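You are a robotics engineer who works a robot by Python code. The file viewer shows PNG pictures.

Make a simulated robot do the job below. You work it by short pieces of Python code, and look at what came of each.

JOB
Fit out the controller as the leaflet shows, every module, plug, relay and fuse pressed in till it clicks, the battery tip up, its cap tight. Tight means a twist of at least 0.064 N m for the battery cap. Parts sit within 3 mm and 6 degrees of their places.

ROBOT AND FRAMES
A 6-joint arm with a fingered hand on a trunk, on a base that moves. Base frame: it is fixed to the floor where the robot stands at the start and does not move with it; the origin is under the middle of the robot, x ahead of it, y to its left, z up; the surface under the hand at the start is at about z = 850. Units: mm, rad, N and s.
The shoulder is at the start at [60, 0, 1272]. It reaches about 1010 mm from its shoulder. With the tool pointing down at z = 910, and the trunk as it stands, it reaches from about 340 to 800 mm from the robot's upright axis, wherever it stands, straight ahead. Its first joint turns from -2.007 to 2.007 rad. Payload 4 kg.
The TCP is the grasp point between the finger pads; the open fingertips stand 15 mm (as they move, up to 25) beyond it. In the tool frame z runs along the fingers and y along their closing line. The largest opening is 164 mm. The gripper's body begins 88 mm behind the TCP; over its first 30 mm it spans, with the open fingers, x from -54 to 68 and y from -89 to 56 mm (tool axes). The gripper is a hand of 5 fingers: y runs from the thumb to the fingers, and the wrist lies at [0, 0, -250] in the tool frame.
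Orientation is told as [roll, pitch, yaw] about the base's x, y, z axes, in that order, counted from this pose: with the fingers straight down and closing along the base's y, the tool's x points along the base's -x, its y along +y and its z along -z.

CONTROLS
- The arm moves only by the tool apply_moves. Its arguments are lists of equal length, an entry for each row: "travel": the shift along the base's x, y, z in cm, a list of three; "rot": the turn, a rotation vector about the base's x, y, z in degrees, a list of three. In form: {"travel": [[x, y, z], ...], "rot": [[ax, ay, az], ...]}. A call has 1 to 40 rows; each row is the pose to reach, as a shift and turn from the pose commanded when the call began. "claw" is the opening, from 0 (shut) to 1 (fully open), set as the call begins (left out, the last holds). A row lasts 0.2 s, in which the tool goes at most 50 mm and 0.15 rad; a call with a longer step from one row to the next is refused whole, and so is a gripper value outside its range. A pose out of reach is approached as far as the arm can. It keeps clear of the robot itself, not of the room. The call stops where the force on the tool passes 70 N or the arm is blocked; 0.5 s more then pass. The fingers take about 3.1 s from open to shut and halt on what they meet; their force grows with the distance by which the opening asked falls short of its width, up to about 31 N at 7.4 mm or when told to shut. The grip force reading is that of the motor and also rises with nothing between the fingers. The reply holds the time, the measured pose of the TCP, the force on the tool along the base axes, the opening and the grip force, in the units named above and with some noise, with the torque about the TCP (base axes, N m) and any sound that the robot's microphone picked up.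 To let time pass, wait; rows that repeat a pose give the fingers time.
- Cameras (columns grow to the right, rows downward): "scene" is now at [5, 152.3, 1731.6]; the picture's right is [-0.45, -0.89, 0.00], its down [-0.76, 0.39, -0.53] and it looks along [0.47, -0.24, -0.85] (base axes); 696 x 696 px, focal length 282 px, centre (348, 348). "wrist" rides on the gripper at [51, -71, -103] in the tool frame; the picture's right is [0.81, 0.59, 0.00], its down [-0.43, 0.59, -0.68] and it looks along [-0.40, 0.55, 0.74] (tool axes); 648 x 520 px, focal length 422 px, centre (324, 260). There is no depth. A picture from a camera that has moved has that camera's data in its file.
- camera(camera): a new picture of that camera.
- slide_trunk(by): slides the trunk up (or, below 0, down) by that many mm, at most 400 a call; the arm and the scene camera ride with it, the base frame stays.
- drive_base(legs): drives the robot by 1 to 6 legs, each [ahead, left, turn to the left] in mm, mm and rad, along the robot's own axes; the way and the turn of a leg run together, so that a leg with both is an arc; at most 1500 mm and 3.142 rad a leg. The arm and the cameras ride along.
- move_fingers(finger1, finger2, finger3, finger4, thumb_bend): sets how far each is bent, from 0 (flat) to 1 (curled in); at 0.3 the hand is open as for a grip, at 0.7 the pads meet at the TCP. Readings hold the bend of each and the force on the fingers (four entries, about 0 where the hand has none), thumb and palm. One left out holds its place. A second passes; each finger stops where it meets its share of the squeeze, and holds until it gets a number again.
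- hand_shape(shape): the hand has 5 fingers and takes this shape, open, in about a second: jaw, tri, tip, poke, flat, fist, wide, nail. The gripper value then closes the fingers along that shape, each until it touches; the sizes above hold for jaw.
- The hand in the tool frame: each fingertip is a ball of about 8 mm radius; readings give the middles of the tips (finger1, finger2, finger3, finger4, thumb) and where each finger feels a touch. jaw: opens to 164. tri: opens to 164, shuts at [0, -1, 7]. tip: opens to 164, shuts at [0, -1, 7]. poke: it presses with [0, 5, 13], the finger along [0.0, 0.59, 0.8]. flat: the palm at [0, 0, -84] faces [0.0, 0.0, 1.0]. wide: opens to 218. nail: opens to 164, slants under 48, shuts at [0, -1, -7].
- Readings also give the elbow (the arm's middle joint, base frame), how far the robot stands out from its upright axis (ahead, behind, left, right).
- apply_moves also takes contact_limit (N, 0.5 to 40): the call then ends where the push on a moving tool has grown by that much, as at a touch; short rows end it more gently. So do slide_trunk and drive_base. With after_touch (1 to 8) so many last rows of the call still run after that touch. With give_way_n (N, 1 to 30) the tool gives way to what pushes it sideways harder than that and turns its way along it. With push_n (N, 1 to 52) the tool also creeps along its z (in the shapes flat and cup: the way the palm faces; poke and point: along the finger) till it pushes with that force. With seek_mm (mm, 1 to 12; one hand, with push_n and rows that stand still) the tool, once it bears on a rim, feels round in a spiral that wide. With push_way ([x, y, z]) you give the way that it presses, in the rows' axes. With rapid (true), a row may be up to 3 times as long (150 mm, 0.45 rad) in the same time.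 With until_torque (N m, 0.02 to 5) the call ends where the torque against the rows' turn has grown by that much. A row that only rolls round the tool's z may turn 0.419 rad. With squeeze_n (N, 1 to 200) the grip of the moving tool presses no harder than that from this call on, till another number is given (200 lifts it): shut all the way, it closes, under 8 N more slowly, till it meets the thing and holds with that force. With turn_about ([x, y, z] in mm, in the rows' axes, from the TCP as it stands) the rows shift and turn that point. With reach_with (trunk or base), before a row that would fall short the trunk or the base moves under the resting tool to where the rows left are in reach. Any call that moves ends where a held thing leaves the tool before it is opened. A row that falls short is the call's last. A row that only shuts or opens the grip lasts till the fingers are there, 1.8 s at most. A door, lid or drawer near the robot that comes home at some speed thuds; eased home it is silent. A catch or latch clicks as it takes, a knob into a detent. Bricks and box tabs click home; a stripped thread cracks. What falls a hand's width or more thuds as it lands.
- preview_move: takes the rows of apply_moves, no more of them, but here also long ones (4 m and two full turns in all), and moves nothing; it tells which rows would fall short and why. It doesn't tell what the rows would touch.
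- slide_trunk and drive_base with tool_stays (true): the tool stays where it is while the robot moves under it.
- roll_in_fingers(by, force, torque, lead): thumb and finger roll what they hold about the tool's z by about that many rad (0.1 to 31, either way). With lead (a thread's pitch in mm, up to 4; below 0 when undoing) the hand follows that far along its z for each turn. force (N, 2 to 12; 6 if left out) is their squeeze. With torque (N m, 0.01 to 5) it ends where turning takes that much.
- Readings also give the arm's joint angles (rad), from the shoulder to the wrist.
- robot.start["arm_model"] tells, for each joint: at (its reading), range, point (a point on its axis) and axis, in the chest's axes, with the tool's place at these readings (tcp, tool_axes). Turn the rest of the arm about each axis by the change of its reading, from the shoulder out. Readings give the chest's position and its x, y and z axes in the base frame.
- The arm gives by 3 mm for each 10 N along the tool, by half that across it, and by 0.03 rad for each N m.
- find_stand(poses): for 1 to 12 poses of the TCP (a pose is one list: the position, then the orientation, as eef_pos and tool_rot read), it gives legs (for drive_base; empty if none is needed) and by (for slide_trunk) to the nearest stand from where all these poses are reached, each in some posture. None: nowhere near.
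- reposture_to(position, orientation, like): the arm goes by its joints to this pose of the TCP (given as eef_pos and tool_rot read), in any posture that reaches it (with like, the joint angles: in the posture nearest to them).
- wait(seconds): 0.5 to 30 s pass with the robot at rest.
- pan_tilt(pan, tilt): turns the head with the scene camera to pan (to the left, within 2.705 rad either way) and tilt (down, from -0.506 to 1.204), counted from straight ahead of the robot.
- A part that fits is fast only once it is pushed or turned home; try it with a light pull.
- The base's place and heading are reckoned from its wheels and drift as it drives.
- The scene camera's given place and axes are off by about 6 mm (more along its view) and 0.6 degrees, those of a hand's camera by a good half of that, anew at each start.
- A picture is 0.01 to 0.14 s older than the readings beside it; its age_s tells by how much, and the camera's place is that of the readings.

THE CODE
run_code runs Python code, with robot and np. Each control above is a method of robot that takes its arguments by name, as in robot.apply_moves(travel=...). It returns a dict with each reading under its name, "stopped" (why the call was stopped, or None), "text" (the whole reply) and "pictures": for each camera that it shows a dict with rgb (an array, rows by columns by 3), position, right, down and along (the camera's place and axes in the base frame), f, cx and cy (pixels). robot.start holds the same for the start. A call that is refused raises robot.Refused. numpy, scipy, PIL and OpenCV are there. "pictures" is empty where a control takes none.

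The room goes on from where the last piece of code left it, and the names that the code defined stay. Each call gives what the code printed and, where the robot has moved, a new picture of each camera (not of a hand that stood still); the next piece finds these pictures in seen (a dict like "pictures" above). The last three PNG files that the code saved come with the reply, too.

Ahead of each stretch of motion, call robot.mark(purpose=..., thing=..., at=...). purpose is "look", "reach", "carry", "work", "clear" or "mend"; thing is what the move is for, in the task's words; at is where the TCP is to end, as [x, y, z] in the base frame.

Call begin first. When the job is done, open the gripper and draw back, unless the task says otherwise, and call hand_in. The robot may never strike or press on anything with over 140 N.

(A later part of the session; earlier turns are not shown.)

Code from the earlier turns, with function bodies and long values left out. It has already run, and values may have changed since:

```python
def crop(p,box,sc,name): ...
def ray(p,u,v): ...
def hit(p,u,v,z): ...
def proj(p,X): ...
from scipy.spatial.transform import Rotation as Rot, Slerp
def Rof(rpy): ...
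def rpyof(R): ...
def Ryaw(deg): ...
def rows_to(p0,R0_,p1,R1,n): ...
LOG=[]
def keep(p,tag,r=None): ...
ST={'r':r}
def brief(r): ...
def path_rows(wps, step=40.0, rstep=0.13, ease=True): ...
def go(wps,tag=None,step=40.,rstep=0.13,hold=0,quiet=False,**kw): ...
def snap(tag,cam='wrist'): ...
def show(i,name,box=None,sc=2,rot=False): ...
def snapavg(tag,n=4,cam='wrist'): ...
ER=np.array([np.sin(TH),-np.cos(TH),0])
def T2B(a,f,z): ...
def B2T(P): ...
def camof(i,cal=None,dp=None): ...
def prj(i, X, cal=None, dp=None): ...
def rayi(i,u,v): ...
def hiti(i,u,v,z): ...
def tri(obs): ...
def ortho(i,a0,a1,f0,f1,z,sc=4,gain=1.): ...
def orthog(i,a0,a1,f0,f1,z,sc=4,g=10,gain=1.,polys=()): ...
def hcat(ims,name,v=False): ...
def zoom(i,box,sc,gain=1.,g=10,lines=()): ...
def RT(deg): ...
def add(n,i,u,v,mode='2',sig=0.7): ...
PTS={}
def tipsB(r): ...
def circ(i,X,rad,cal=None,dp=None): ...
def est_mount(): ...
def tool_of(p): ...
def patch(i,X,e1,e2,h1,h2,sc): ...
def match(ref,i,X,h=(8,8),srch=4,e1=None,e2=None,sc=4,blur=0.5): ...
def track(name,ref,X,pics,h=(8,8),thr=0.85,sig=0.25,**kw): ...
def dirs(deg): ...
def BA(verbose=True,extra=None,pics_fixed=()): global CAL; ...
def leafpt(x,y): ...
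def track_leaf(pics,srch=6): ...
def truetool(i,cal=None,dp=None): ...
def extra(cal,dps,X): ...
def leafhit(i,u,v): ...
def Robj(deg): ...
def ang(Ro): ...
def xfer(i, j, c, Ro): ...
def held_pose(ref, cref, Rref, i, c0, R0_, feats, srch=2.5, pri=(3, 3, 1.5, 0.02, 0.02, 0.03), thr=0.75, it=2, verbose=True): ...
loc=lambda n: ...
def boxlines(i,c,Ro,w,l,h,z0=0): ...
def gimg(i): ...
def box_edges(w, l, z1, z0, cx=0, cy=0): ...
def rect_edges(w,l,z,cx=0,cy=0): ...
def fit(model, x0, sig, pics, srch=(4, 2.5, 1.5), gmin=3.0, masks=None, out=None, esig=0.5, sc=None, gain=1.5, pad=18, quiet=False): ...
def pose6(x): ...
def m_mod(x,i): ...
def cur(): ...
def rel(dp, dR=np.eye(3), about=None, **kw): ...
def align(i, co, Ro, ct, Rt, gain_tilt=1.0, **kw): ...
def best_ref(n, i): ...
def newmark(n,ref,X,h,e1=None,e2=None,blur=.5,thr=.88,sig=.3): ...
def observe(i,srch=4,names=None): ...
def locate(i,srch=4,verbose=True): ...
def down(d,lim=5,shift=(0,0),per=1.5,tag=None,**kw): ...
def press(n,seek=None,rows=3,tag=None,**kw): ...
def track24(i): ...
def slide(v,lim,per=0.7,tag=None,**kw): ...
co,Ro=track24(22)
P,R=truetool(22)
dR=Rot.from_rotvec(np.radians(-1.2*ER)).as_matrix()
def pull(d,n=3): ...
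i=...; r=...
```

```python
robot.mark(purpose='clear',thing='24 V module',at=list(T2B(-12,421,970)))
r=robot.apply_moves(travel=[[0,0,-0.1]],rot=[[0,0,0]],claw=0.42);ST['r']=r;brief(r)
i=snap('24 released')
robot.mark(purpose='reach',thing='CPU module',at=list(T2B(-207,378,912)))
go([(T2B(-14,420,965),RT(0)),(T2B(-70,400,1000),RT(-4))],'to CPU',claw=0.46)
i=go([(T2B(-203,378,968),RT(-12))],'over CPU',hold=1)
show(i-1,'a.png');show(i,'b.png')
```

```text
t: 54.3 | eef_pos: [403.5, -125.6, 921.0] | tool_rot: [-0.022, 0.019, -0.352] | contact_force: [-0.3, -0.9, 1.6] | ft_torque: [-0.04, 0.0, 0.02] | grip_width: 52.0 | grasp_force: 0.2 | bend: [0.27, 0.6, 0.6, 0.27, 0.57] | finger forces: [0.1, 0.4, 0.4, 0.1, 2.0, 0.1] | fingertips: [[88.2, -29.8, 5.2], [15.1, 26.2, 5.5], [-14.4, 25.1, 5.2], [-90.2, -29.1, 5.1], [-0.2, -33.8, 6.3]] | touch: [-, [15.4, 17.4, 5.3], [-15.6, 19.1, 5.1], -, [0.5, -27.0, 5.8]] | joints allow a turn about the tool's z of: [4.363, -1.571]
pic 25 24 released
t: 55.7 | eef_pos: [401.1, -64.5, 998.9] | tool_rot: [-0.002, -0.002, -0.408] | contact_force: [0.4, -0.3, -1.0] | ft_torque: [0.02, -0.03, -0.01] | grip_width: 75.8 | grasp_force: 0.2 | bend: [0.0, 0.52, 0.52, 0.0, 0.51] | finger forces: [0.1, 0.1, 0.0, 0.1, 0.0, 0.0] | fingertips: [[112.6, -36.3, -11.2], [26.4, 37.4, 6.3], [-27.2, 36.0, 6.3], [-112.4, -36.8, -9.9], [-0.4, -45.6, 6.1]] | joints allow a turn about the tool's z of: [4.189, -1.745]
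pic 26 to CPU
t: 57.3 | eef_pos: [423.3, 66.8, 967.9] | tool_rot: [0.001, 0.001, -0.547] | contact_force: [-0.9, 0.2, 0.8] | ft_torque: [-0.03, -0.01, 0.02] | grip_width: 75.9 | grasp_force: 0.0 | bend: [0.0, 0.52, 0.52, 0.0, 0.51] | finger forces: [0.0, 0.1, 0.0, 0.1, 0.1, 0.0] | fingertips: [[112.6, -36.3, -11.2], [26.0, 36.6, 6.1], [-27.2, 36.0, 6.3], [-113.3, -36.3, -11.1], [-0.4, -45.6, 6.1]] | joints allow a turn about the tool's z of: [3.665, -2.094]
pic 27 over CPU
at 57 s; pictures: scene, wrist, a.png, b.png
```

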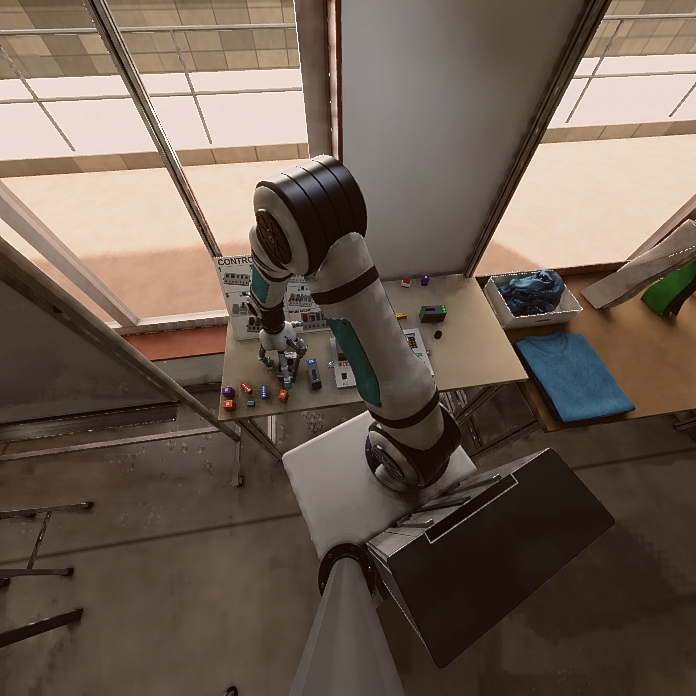

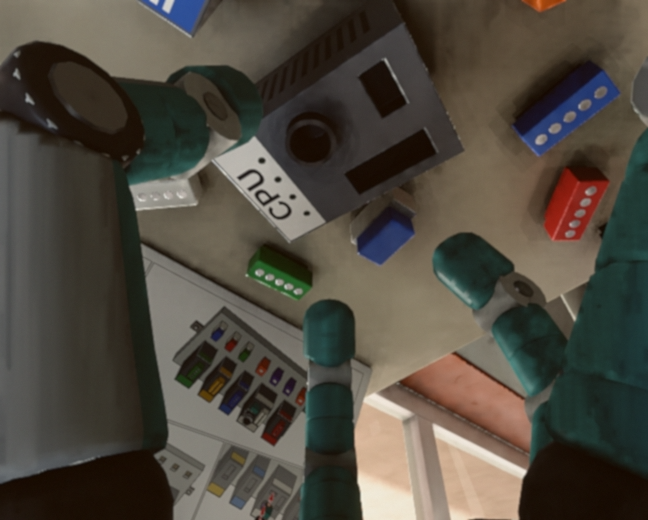

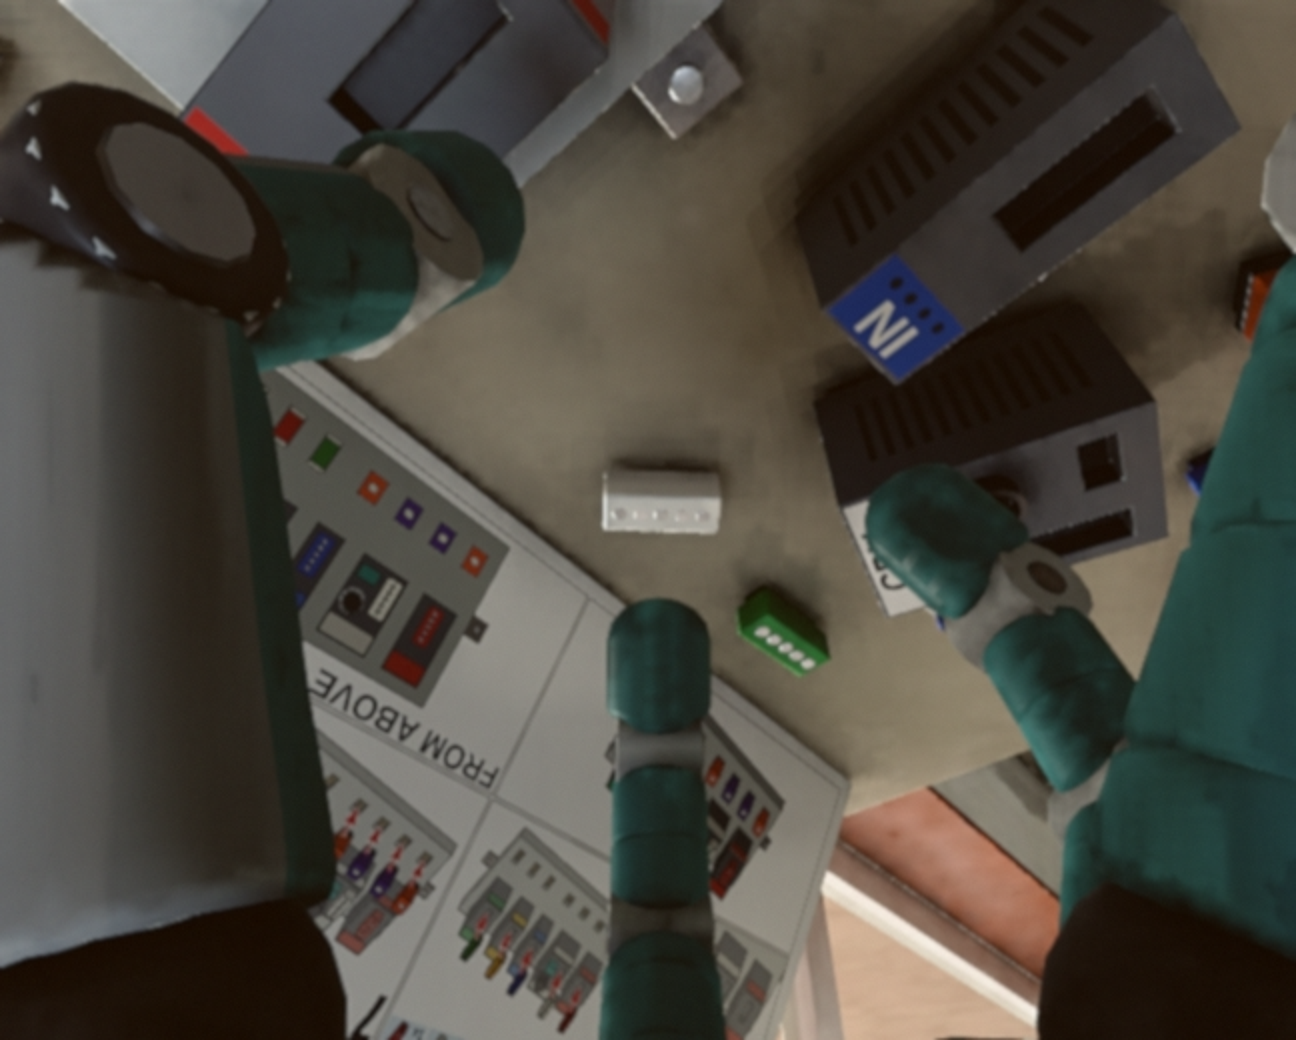

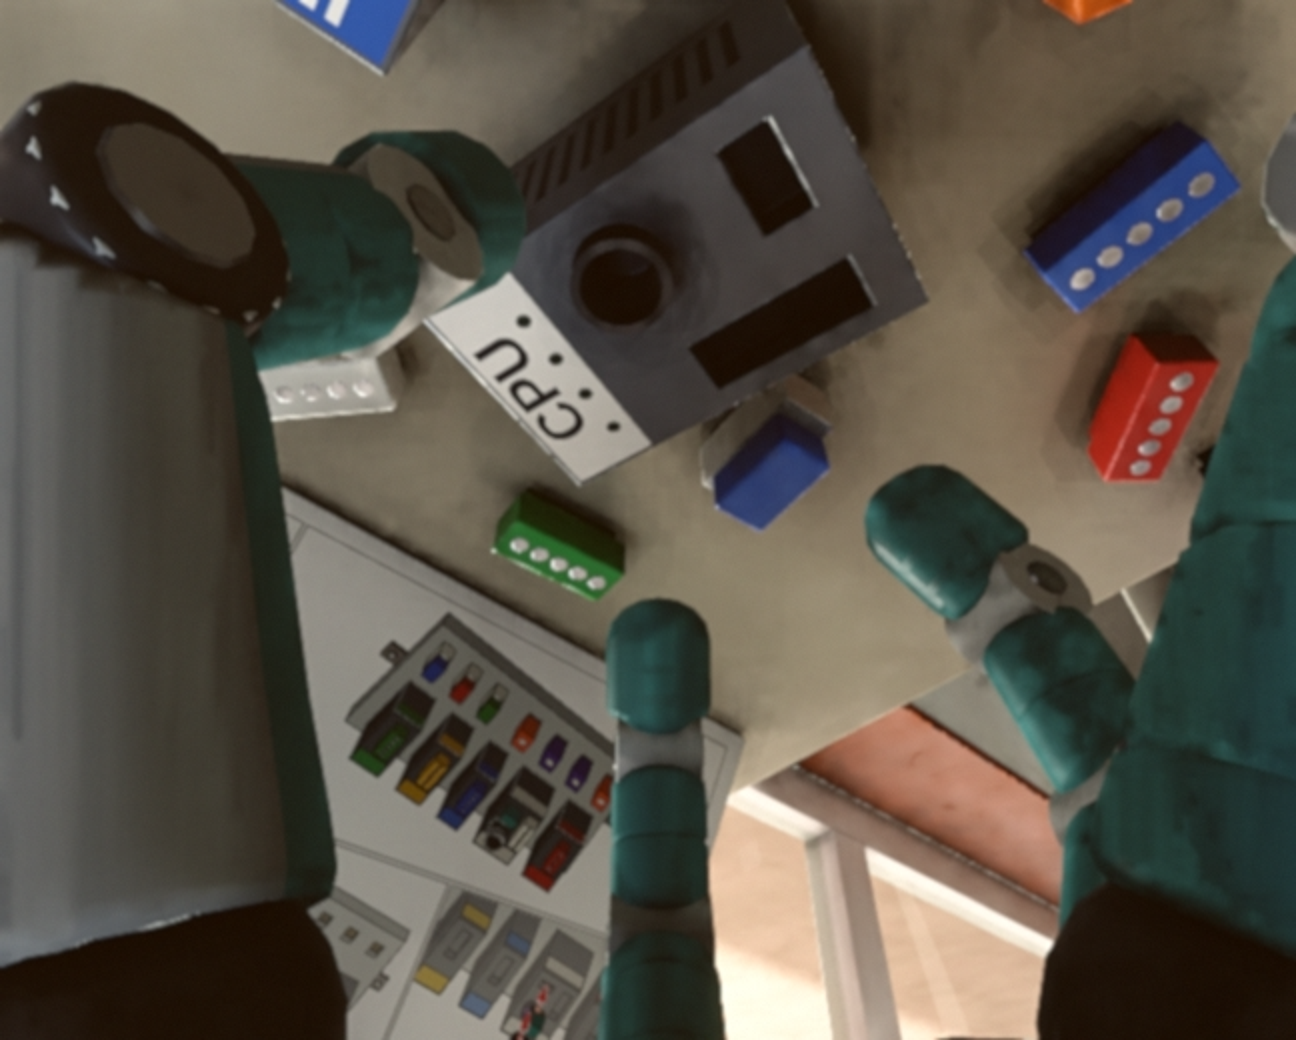

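```python
locate(26);locate(27)
add('cpuFL',26,1167,538);add('cpuFL',27,929,299)
add('cpuFR',26,1154,401);add('cpuFR',27,808,45)
add('cpuBL',27,582,485);add('cpuBL',26,889,617);add('cpuBL',8,897,965,'r2')
add('inBL',26,897,384);add('inBL',27,384,74);add('inBL',15,1054,546)
add('inBR',26,823,312);add('inBR',14,787,65);add('inBR',15,1001,480)
for k,(a,b) in enumerate(zip([(897,283),(911,298),(925,313),(938,328)],[(843,66),(852,93),(860,119),(868,144)])):
    add('ind%d'%k,26,*a,sig=.4);add('ind%d'%k,14,*b,sig=.4)
for k,a in enumerate([(1077,461),(1087,474),(1096,487),(1105,501)]): add('ind%d'%k,15,*a,sig=.4)
add('leafBL',26,851,784);add('leafBL',27,744,735)
BA(extra=extra,verbose=False)
for n in PTS:
    if n[:2]in('cp','in') or n in('24BR','plateBL','24TBR','24TBL','s24FR'):print(n,B2T(PTS[n]))
def m_cpu(x,i):
    c,Ro=pose6(x);w,l,h=x[6:9]
    return c,Ro,box_edges(w,l,0,-h)+rect_edges(x[11],x[12],0,x[9],x[10])+rect_edges(x[15],x[16],0,x[13],x[14])
for u,v in[(426,319),(582,485),(808,45),(929,299),(716,152),(772,116),(818,206),(766,237),(690,348),(851,256),(877,304),(721,389),(622,280)]: print(B2T(hiti(27,u/2,v/2,916.5)),end=' ')
print()
for u,v in[(823,312),(897,384),(1241,127),(1172,12)]: print(B2T(hiti(26,u/2,v/2,916.5)),end=' ')
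# finger 2 profile: joint discs
def toolray(i,u,v):
    o,d=rayi(i,u,v);P,R=truetool(i);return (o-P)@R,d@R
er=np.array([np.cos(np.radians(54)),np.sin(np.radians(54)),0]);nt=np.array([er[1],-er[0],0])
for i,pts in((27,[(522,288)]),(11,[(530,290)]),(14,[(482,275),(545,362)])):
    for u,v in pts:
        o,d=toolray(i,u,v);X=o+d*(9.5-o@nt)/(d@nt);print('\nf2 joint',i,X@er,X[2])
for i,pts in((27,[(215,106),(90,96)]),(14,[(256,147),(146,129)])):
    for u,v in pts:
        o,d=toolray(i,u,v);X=o+d*(10-o[0])/d[0];print('thumb joint',i,X)
```

```text
located 26 marks 23 plate 0 med 0.11 max 1.19 [ 0.26 -0.45 -0.17] [ 0.51 -0.52 -1.14]
located 27 marks 14 plate 0 med 0.12 max 0.84 [-0.21  0.1   0.57] [0.19 1.12 0.33]
cal [-1.95, 2.24, 1.33] [0.6, 1.7, -1.3, -0.0, -0.2] sd [0.47, 1.87, 2.02, 1.28, 1.4, 1.23, 1.4, 0.48] chi2 259 774 extra [ 0.19 -0.15 -0.03  0.06 -0.16  0.04 -0.18  0.22 -0.16 -0.    0.04  0.02]
24BR [-373.34  484.49  917.18]
plateBL [-48.5  480.88 875.97]
s24FR [  6.95 394.38 876.  ]
cpuTBL [ 37.21 460.84 875.96]
24TBR [ 12.15 461.31 876.02]
24TBL [-29.5  461.26 875.97]
cpuFL [-241.23  339.3   917.81]
cpuFR [-188.94  325.72  916.36]
cpuBL [-220.63  423.39  917.33]
inBL [-139.5   375.72  917.63]
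inBR [-106.65  378.57  920.07]
ind0 [-113.64  361.76  917.81]
ind1 [-119.65  361.05  917.44]
ind2 [-125.72  360.43  917.06]
ind3 [-131.48  359.89  917.37]
[-169.35  410.9   916.5 ] [-221.1   424.11  916.5 ] [-188.89  325.65  916.5 ] [-241.96  339.33  916.5 ] [-189.8  347.8  916.5] [-192.69  337.05  916.5 ] [-210.78  341.97  916.5 ] [-208.04  352.5   916.5 ] [-214.14  379.63  916.5 ] [-223.09  344.07  916.5 ] [-235.09  347.02  916.5 ] [-226.29  382.46  916.5 ] [-193.46  377.56  916.5 ] 
[-109.71  379.55  916.5 ] [-140.11  375.85  916.5 ] [-129.36  288.69  916.5 ] [-98.01 293.04 916.5 ] 
f2 joint 27 58.26528661089407 -15.060952716153324

f2 joint 11 61.151612450815996 -15.055455860617073

f2 joint 14 44.683343964927246 -13.67485899819357

f2 joint 14 54.07499966002484 -42.35850797144923
thumb joint 27 [ 10.   -54.58 -21.26]
thumb joint 27 [ 10.   -70.19 -48.4 ]
thumb joint 14 [ 10.   -42.7  -19.91]
thumb joint 14 [ 10.   -62.47 -44.93]
at 57 s; pictures: none, as the robot has not moved
```

```python
ZP=np.mean([PTS[n][2] for n in PTS if n[0]=='P']);ZM=np.mean([PTS[n][2] for n in PTS if n[:3] in('24d','24t')]);print(ZP,ZM)
def goto(i,P1,R1,via=(),**kw):
    # P1,R1 in the map's frame; picture i (located) is from where the hand stands
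    P,R=truetool(i);Pc,Rc=cur();dR=Rc@R.T
    return go([(Pc+(p-P),dR@r) for p,r in list(via)+[(P1,R1)]],**kw)
def shut(claw=0,tag=None,**kw):
    r=robot.apply_moves(travel=[[0,0,0]],rot=[[0,0,0]],claw=claw,**kw);ST['r']=r;brief(r)
    if tag: return snap(tag)
xc=fit(m_cpu,[-205.1,374.9,ZM,0,0,-13.7,54.6,87.1,54.5,13.5,-29.5,18.7,11,-16,-15.4,12.4,36.6],[1,1,.2,.01,.01,1,1,.2,.5,1,1,1,1,1,1,.5,.5],[26,27],out='a.png')
cC,RC=pose6(xc)
R=RT(xc[5]);tgt=cC+R[:,1]*3.4+[0,0,-4]
robot.mark(purpose='reach',thing='CPU module',at=list(tgt))
iC0=goto(27,tgt,R,tag='CPU down',step=25,hold=1)
locate(iC0)
iC1=shut(0.29,'CPU gripped')
```

```text
875.9947604999812 917.2061248649882
fit [-204.67  374.45  917.05   -0.      0.    -14.31   55.4    87.03   54.52   11.83  -27.54   18.33   10.84  -16.14  -15.28   12.31   36.01] sd [0.08 0.07 0.12 0.01 0.01 0.08 0.11 0.12 0.2  0.1  0.14 0.17 0.24 0.08 0.13 0.12 0.19] n 421 in 0.93
t: 58.5 | eef_pos: [422.8, 74.0, 913.7] | tool_rot: [0.003, 0.002, -0.588] | contact_force: [-0.5, 0.8, 0.5] | ft_torque: [0.0, 0.02, 0.0] | grip_width: 75.9 | grasp_force: 0.0 | bend: [0.0, 0.52, 0.52, 0.0, 0.51] | finger forces: [0.1, 0.1, 0.0, 0.0, 0.1, 0.1] | fingertips: [[112.6, -36.3, -11.2], [26.0, 36.6, 6.1], [-27.2, 36.0, 6.3], [-113.3, -36.3, -11.1], [-0.4, -45.6, 6.1]] | joints allow a turn about the tool's z of: [3.665, -2.269]
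pic 28 CPU down
located 28 marks 6 plate 0 med 0.05 max 0.17 [0.52 0.12 0.18] [ 0.51 -0.68 -1.24]
t: 60.5 | eef_pos: [424.4, 73.3, 911.7] | tool_rot: [0.003, 0.002, -0.588] | contact_force: [-1.4, 0.0, 0.5] | mean force: [0.06, 0.14, 0.21] | ft_torque: [0.04, -0.01, 0.01] | grip_width: 60.3 | grasp_force: 30.5 | bend: [0.22, 0.57, 0.57, 0.26, 0.55] | finger forces: [0.0, 14.9, 15.1, 0.1, 30.1, 0.1] | fingertips: [[95.2, -31.2, 1.8], [20.2, 29.2, 5.8], [-20.3, 30.0, 4.8], [-91.0, -29.1, 4.2], [-0.6, -35.8, 4.9]] | touch: [-, [20.4, 24.9, 5.9], [-20.1, 25.5, 4.5], -, [0.6, -31.3, 5.7]] | joints allow a turn about the tool's z of: [3.665, -2.269]
pic 29 CPU gripped
at 61 s; pictures: scene, wrist, a.png
```

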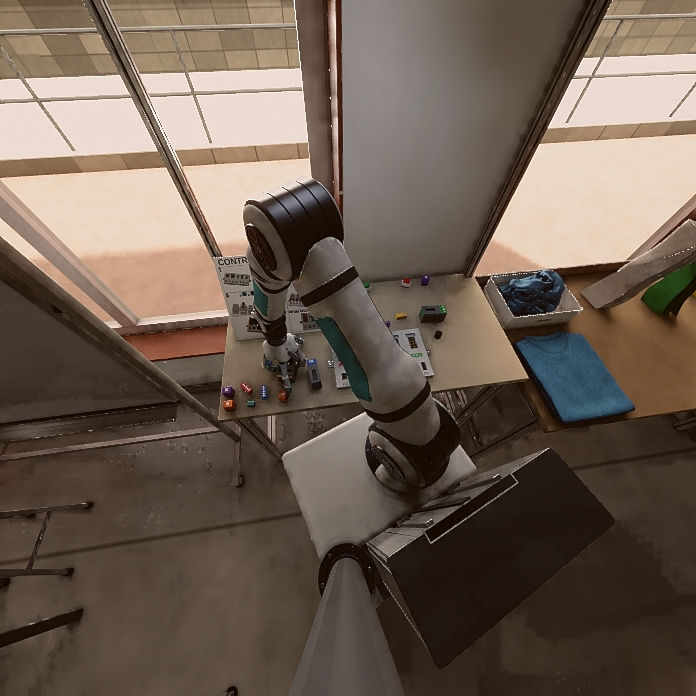

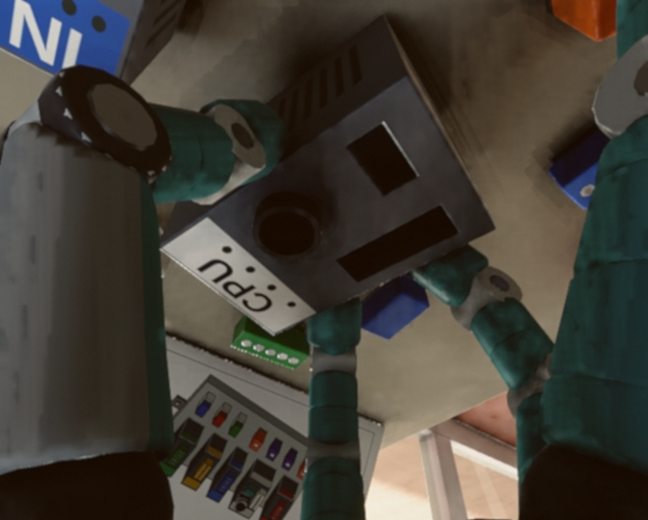

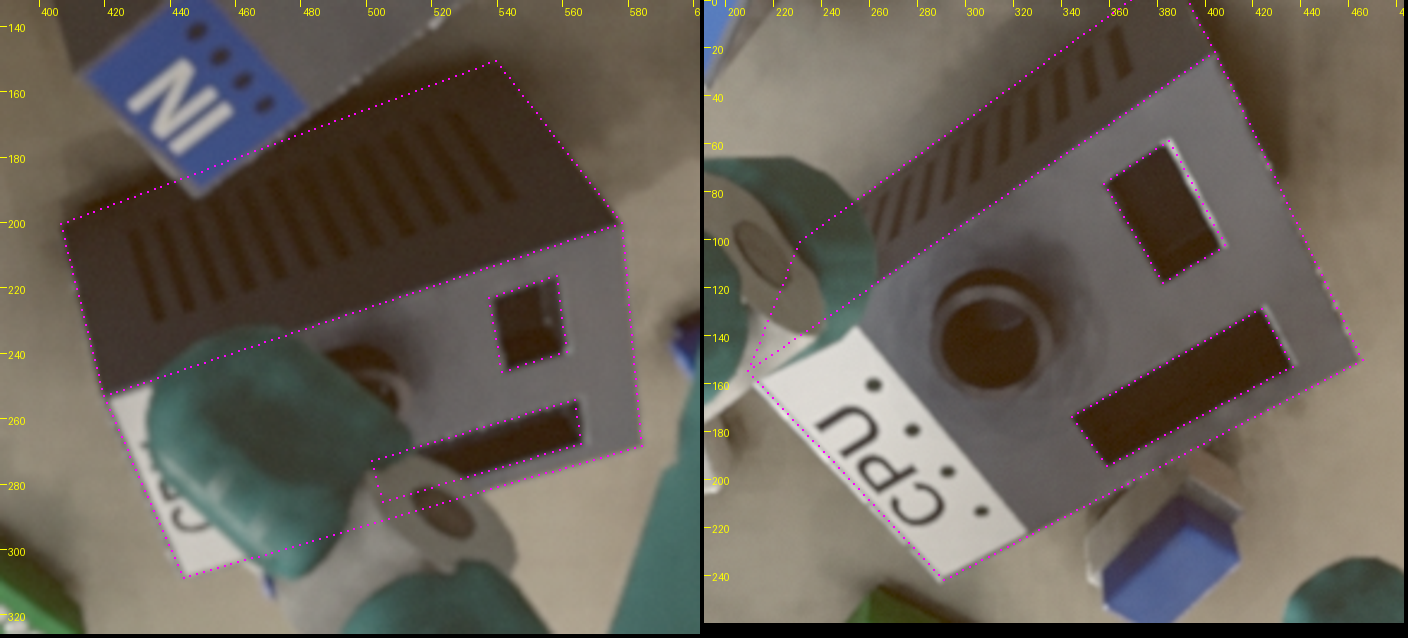

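```python
xc=fit(m_cpu,xc,[1,1,.2,.01,.01,1,1,.2,.5,1,1,1,1,1,1,.5,.5],[26,27,28])
cC,RC=pose6(xc)
dots=[(hiti(27,u/2,v/2,ZM)-cC)@RC for u,v in[(524,321),(555,359),(585,393),(614,426)]];print(dots)
FC=[(d,(3,2.5)) for d in dots]+[((x,35,0),(6,5)) for x in(-11,0,11)]+[((xc[9]+sx*xc[11]/2,xc[10]+sy*xc[12]/2,0),(3.5,3.5)) for sx in(-1,1) for sy in(-1,1)]+[((xc[13]+sx*xc[15]/2,xc[14]+sy*xc[16]/2,0),(3.5,3.5)) for sx in(-1,1) for sy in(-1,1)]+[((27.7,y,z),(5,4),(0,1,0),(0,0,1)) for y in(-29,-20) for z in(-16,-46)]+[((-27.7,-43.5,0),(3,3))]
LOG[29]['dp']=LOG[28]['dp'].copy();locate(29)
cH,RH=held_pose(28,cC,RC,29,cC,RC,FC,srch=3,thr=.8,pri=(2,2,.4,.01,.01,.02));P,R=truetool(29);print(B2T(cH),ang(RH),(cH-P)@R)
# slot centres from the plate pictures
def m_slot(x,i):
    c,Ro=pose6([x[0],x[1],ZP,0,0,x[2]]);w,l,wt,lt=x[3:7];V=lambda a,b:np.array([a,b,0.]);n=[(0,0,1)]
    pts=[V(-w/2,l/2),V(-w/2,-l/2),V(w/2,-l/2),V(w/2,l/2),V(wt/2,l/2),V(wt/2,l/2+lt),V(-wt/2,l/2+lt),V(-wt/2,l/2),V(-w/2,l/2)]
    return c,Ro,[(a,b,n) for a,b in zip(pts[:-1],pts[1:])]
SL={}
for n,a,w,pics in(('24',-8.7,31.4,[1,3,15]),('CPU',62.6,42,[1,3,15,16,22]),('IN',129,18,[1,3]),('OUT',186,22,[1,3]),('010',248,26,[3])):
    SL[n]=fit(m_slot,[a,421.6,-.1,w,54.3,w+10.2,12.5],[2,1,.15,2,.3,2,.3],pics,gmin=8,out='a.png' if n=='CPU' else ('b.png' if n=='OUT' else None),srch=(3,2,1.5))
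```

```text
fit [-204.59  374.58  917.45   -0.      0.    -14.43   54.95   87.28   55.03   11.66  -28.17   18.47   10.46  -16.16  -16.23   12.32   36.12] sd [0.06 0.06 0.09 0.01 0.01 0.05 0.08 0.1  0.18 0.07 0.06 0.13 0.08 0.06 0.09 0.09 0.15] n 734 in 0.87
[array([13.93, 27.23, -0.24]), array([ 3.33, 27.46, -0.24]), array([-7.08, 27.27, -0.24]), array([-17.84,  27.1 ,  -0.24])]
located 29 marks 6 plate 0 med 0.15 max 0.24 [-0.23  0.19  0.04] [ 0.92  0.17 -0.6 ]
held 20 of 20 res px [ 0.  -0.   0.1 -0.  -0.  -0.1  0.  -0.  -0.1  0.  -0.   0.   0.1  0.  -0.  -0.1 -0.1 -0.1  0.2 -0.  -0.1  0.2 -0.   0.2 -0.1  0.2 -0.1  0.1  0.1  0.2  0.1  0.  -0.1
  0.2 -0.  -0.3 -0.  -0.2  0.1 -0.1] moved [ 0.01  0.74 -0.08] [-0.14 -0.04  0.14]
[-204.58  375.32  917.36] [ -0.12  -0.07 -14.29] [-0.73 -3.62 -5.19]
fit [ -8.35 422.02  -0.1   31.13  54.03  41.41  12.31] sd [0.12 0.13 0.13 0.25 0.21 0.42 0.23] n 122 in 0.93
fit [ 62.87 421.67   0.03  41.76  54.09  51.57  12.2 ] sd [0.11 0.19 0.1  0.21 0.29 0.27 0.13] n 289 in 0.96
fit [130.15 421.89  -0.15  17.15  54.07  27.94  12.36] sd [0.11 0.26 0.14 0.24 0.26 0.55 0.25] n 93 in 1.00
fit [187.13 421.92  -0.13  21.62  53.94  32.07  12.19] sd [0.08 0.18 0.13 0.18 0.23 0.4  0.21] n 113 in 0.99
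fit [248.18 421.67  -0.14  25.7   53.97  35.98  12.17] sd [0.11 0.21 0.14 0.24 0.25 0.54 0.24] n 62 in 1.00
at 61 s; pictures: a.png, b.png
```

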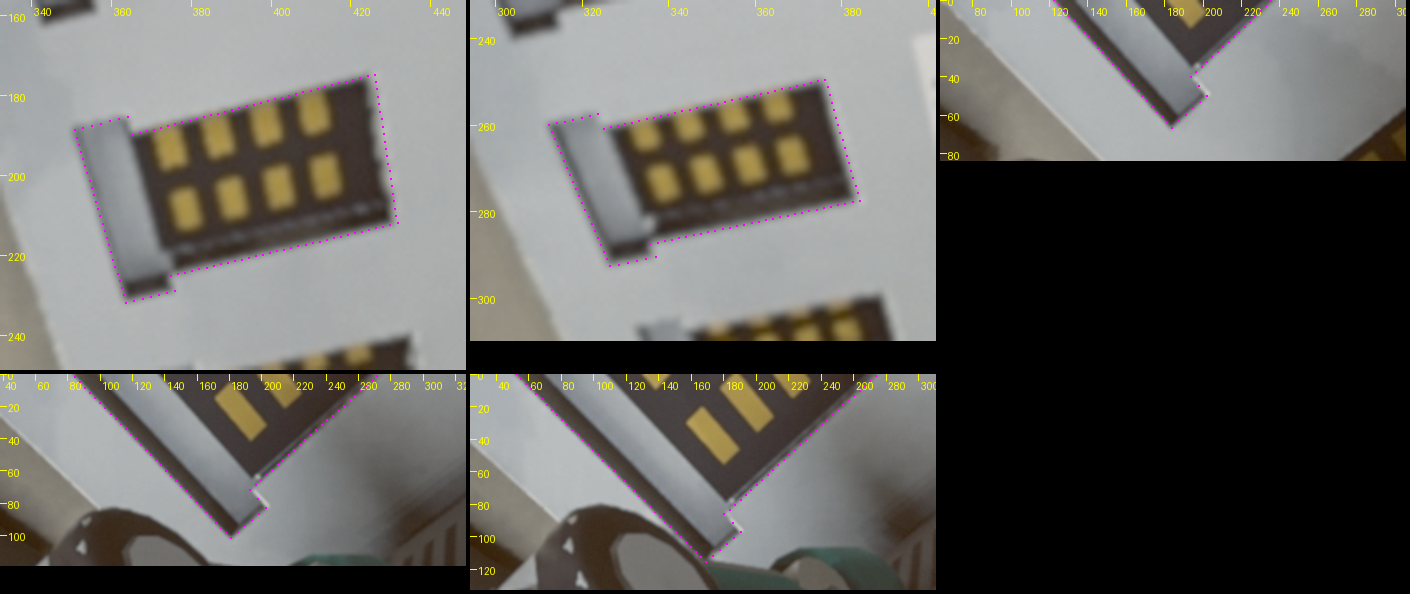

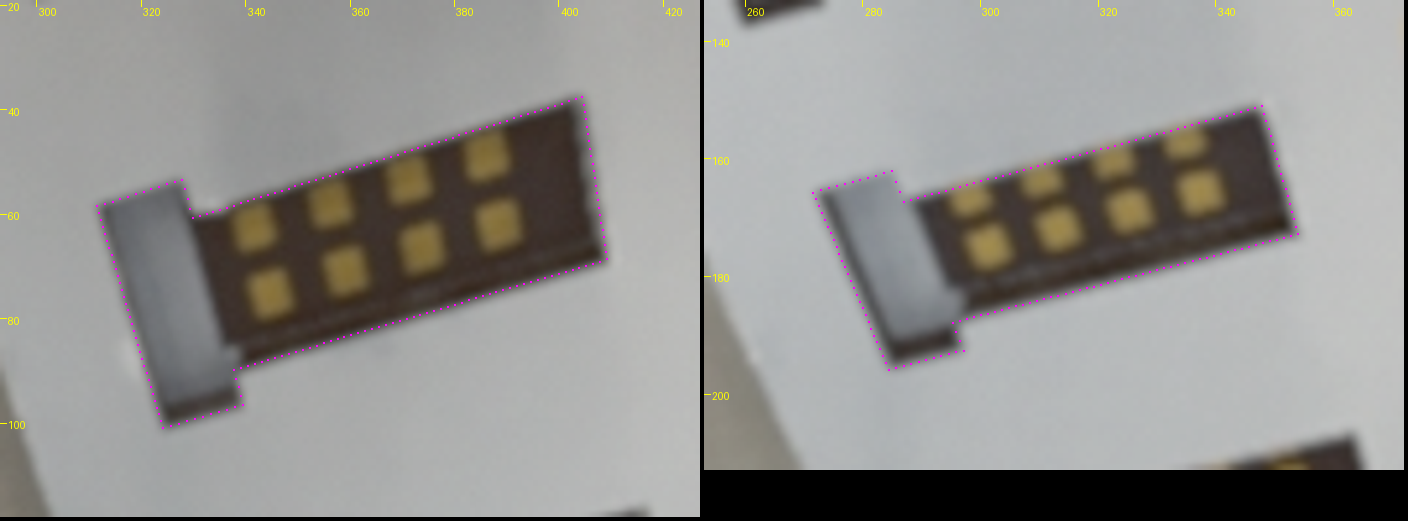

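```python
r=robot.move_fingers(finger1=0,finger4=0);ST['r']=r;brief(r)
def m_mod2(x,i):
    c,Ro=pose6(x);w,l,h,sy,sw,sl=x[6:12]
    return c,Ro,box_edges(w,l,0,-h)+rect_edges(sw,sl,0,0,sy)
for u,v in[(406,716),(395,803),(132,828),(163,738)]: print(B2T(hiti(4,648-u/2,520-v/2,ZM)),end=' ')
print()
for u,v in[(885,770),(870,897),(1110,910)]: print(B2T(hiti(4,648-u/2,520-v/2,ZM)),end=' ')
xo=fit(m_mod2,[94,542,ZM,0,0,-87,35.5,87.2,55,-16,12.3,36.2],[3,3,.3,.01,.01,2,1,.2,.5,.5,.3,.3],[1,3,4],out='a.png',srch=(5,3,1.5))
```

```text
t: 61.5 | eef_pos: [424.4, 73.3, 911.7] | tool_rot: [0.003, 0.002, -0.588] | contact_force: [0.4, 0.3, -0.9] | mean force: [0.23, -0.16, 0.11] | ft_torque: [-0.03, 0.0, 0.03] | grip_width: 97.3 | grasp_force: 30.4 | bend: [0.03, 0.57, 0.57, 0.02, 0.55] | finger forces: [0.1, 15.6, 15.2, 0.0, 30.8, 0.1] | fingertips: [[111.3, -36.2, -10.6], [20.2, 29.2, 5.8], [-20.3, 30.0, 4.8], [-110.7, -36.5, -10.9], [-0.6, -35.8, 4.9]] | touch: [-, [20.3, 25.5, 5.9], [-19.9, 24.5, 4.7], -, [0.0, -31.6, 4.8]]
[137.6  559.97 917.21] [142.41 526.91 917.21] [ 56.75 512.74 917.21] [ 52.17 545.61 917.21] 
[311.13 549.71 917.21] [300.98 505.99 917.21] [375.71 506.81 917.21] fit [ 96.74 542.61 917.14  -0.    -0.   -90.67  34.53  87.16  55.01 -15.86  12.22  36.22] sd [0.25 0.18 0.28 0.01 0.01 0.25 0.31 0.18 0.4  0.34 0.25 0.29] n 150 in 0.80
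at 62 s; pictures: scene, wrist, a.png
```

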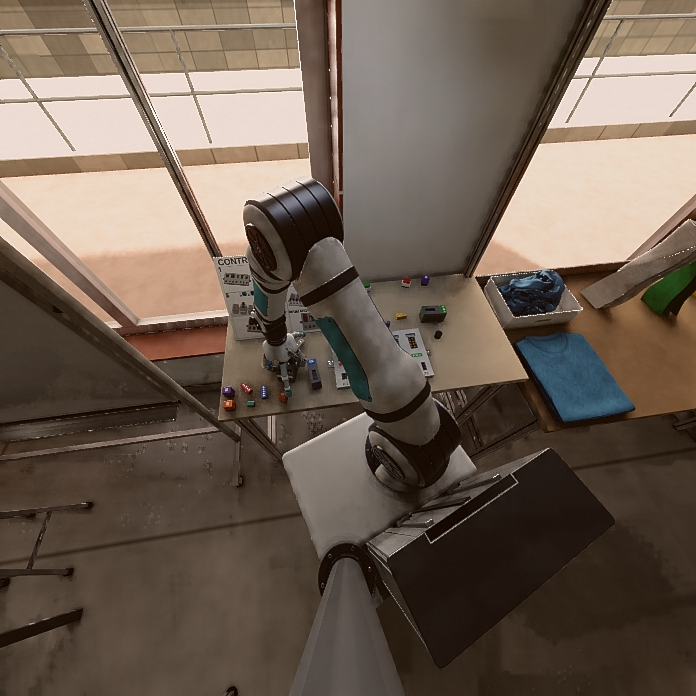

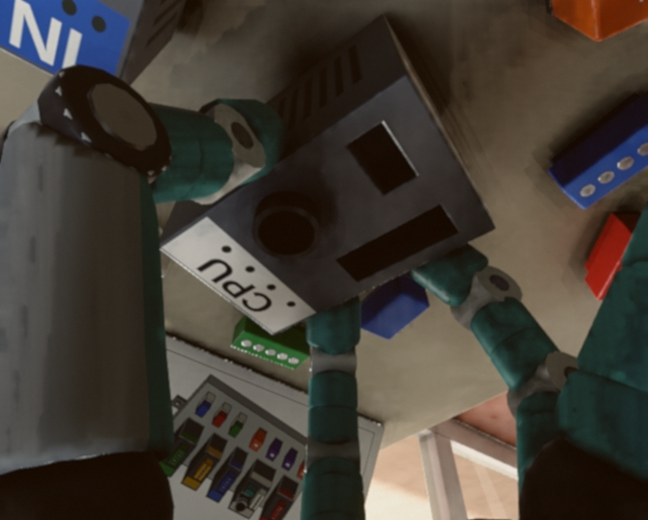

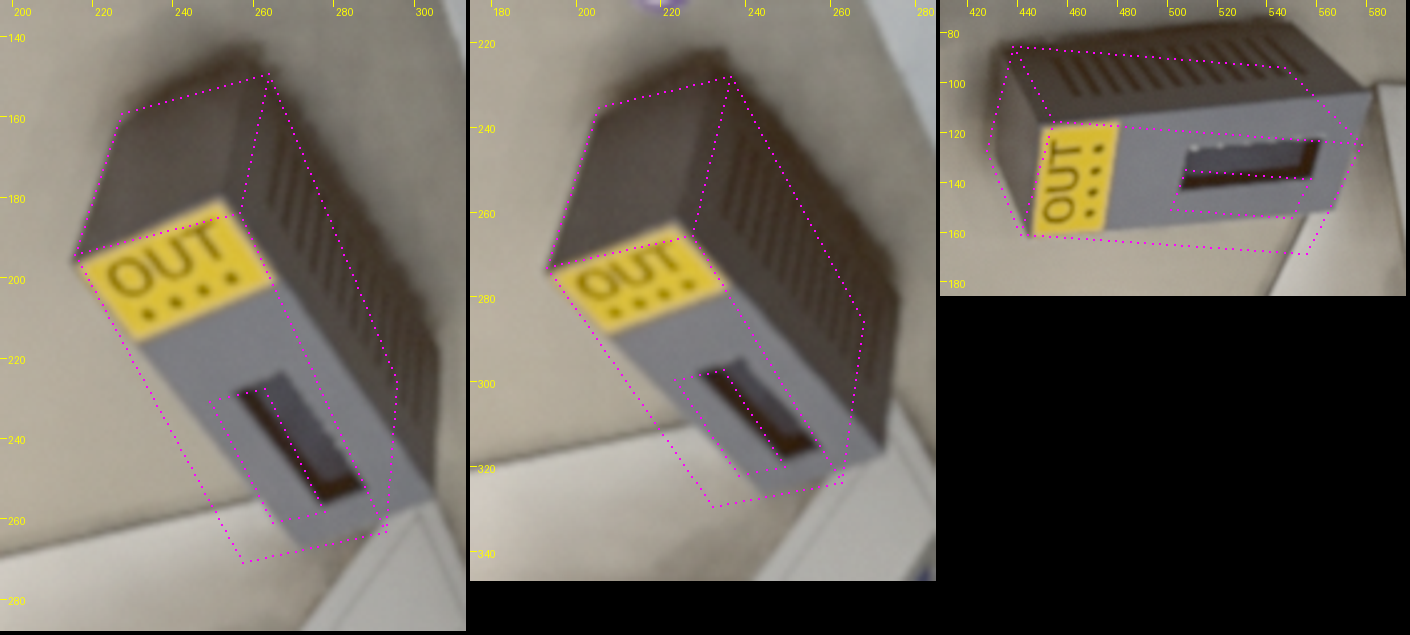

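```python
xo=fit(m_mod2,[97.2,536.3,ZM,0,0,-80.5,34.5,87.2,55,-16,12.3,36.2],[1,1,.3,.01,.01,1,1,.2,.5,.5,.3,.3],[1,3,4])
def tool_for(i,co,Ro,ct,Rt):
    P,R=truetool(i);dR=Rt@Ro.T;return ct+dR@(P-co),dR@R
iC2=snap('CPU held');LOG[iC2]['dp']=LOG[29]['dp'].copy();locate(iC2)
cH,RH=held_pose(28,cC,RC,iC2,cH,RH,FC,srch=3,thr=.8,pri=(2,2,.4,.01,.01,.02),verbose=False)
Pt,Rt=tool_for(iC2,cH,RH,T2B(62.87,421.8,ZP+63+12),Robj(-0.1));print(B2T(Pt))
robot.mark(purpose='carry',thing='CPU module',at=list(Pt))
P,R=truetool(iC2)
ia=goto(iC2,Pt+[0,0,55],Rt,via=[(P+[0,0,70],R),(P+T2B(30,5,95),R),(Pt+T2B(-40,-5,62),Rt)],tag='CPU high')
locate(ia)
ib=goto(ia,Pt,Rt,step=25,hold=1,tag='CPU low');locate(ib)
show(ia,'a.png');show(ib,'b.png')
```

```text
fit [ 97.97 536.52 916.65  -0.     0.   -80.21  35.34  87.26  54.98 -16.4   12.03  36.23] sd [0.2  0.14 0.26 0.01 0.01 0.15 0.15 0.17 0.39 0.29 0.2  0.27] n 357 in 0.89
pic 30 CPU held
located 30 marks 6 plate 0 med 0.19 max 0.40 [-0.22  0.17  0.08] [ 0.96  0.17 -0.56]
[ 59.05 421.08 945.84]
t: 64.6 | eef_pos: [376.9, -195.1, 1000.6] | tool_rot: [0.004, 0.004, -0.339] | contact_force: [-1.5, 0.1, -2.2] | ft_torque: [0.01, -0.02, 0.0] | grip_width: 97.7 | grasp_force: 31.3 | bend: [0.01, 0.57, 0.57, 0.01, 0.55] | finger forces: [0.0, 16.0, 15.3, 0.0, 31.3, 0.1] | fingertips: [[112.0, -36.1, -10.6], [19.0, 29.2, 6.3], [-19.0, 29.1, 5.3], [-111.0, -37.5, -11.1], [-0.6, -35.8, 4.9]] | touch: [-, [19.1, 24.9, 5.9], [-18.9, 24.7, 4.7], -, [0.1, -30.7, 5.6]] | joints allow a turn about the tool's z of: [4.538, -1.396]
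pic 31 CPU high
located 31 marks 30 plate 3 med 0.16 max 0.73 [-0.97  0.07 -0.88] [ 0.01  0.23 -1.6 ]
t: 66.0 | eef_pos: [378.4, -194.2, 945.0] | tool_rot: [0.004, 0.004, -0.34] | contact_force: [-0.4, 0.2, -2.5] | ft_torque: [0.01, 0.0, 0.03] | grip_width: 97.7 | grasp_force: 31.7 | bend: [0.01, 0.57, 0.57, 0.01, 0.55] | finger forces: [0.0, 15.7, 15.3, 0.1, 31.2, 0.1] | fingertips: [[112.0, -36.1, -10.6], [19.0, 29.2, 6.3], [-19.0, 29.1, 5.3], [-111.0, -37.5, -11.1], [-0.6, -35.8, 4.9]] | touch: [-, [19.5, 25.7, 6.6], [-18.3, 25.7, 5.2], -, [0.8, -31.8, 5.1]] | joints allow a turn about the tool's z of: [4.538, -1.396]
pic 32 CPU low
located 32 marks 18 plate 2 med 0.16 max 0.77 [-0.43 -0.02  0.56] [ 1.15 -0.34 -0.7 ]
at 66 s; pictures: scene, wrist, a.png, b.png
```

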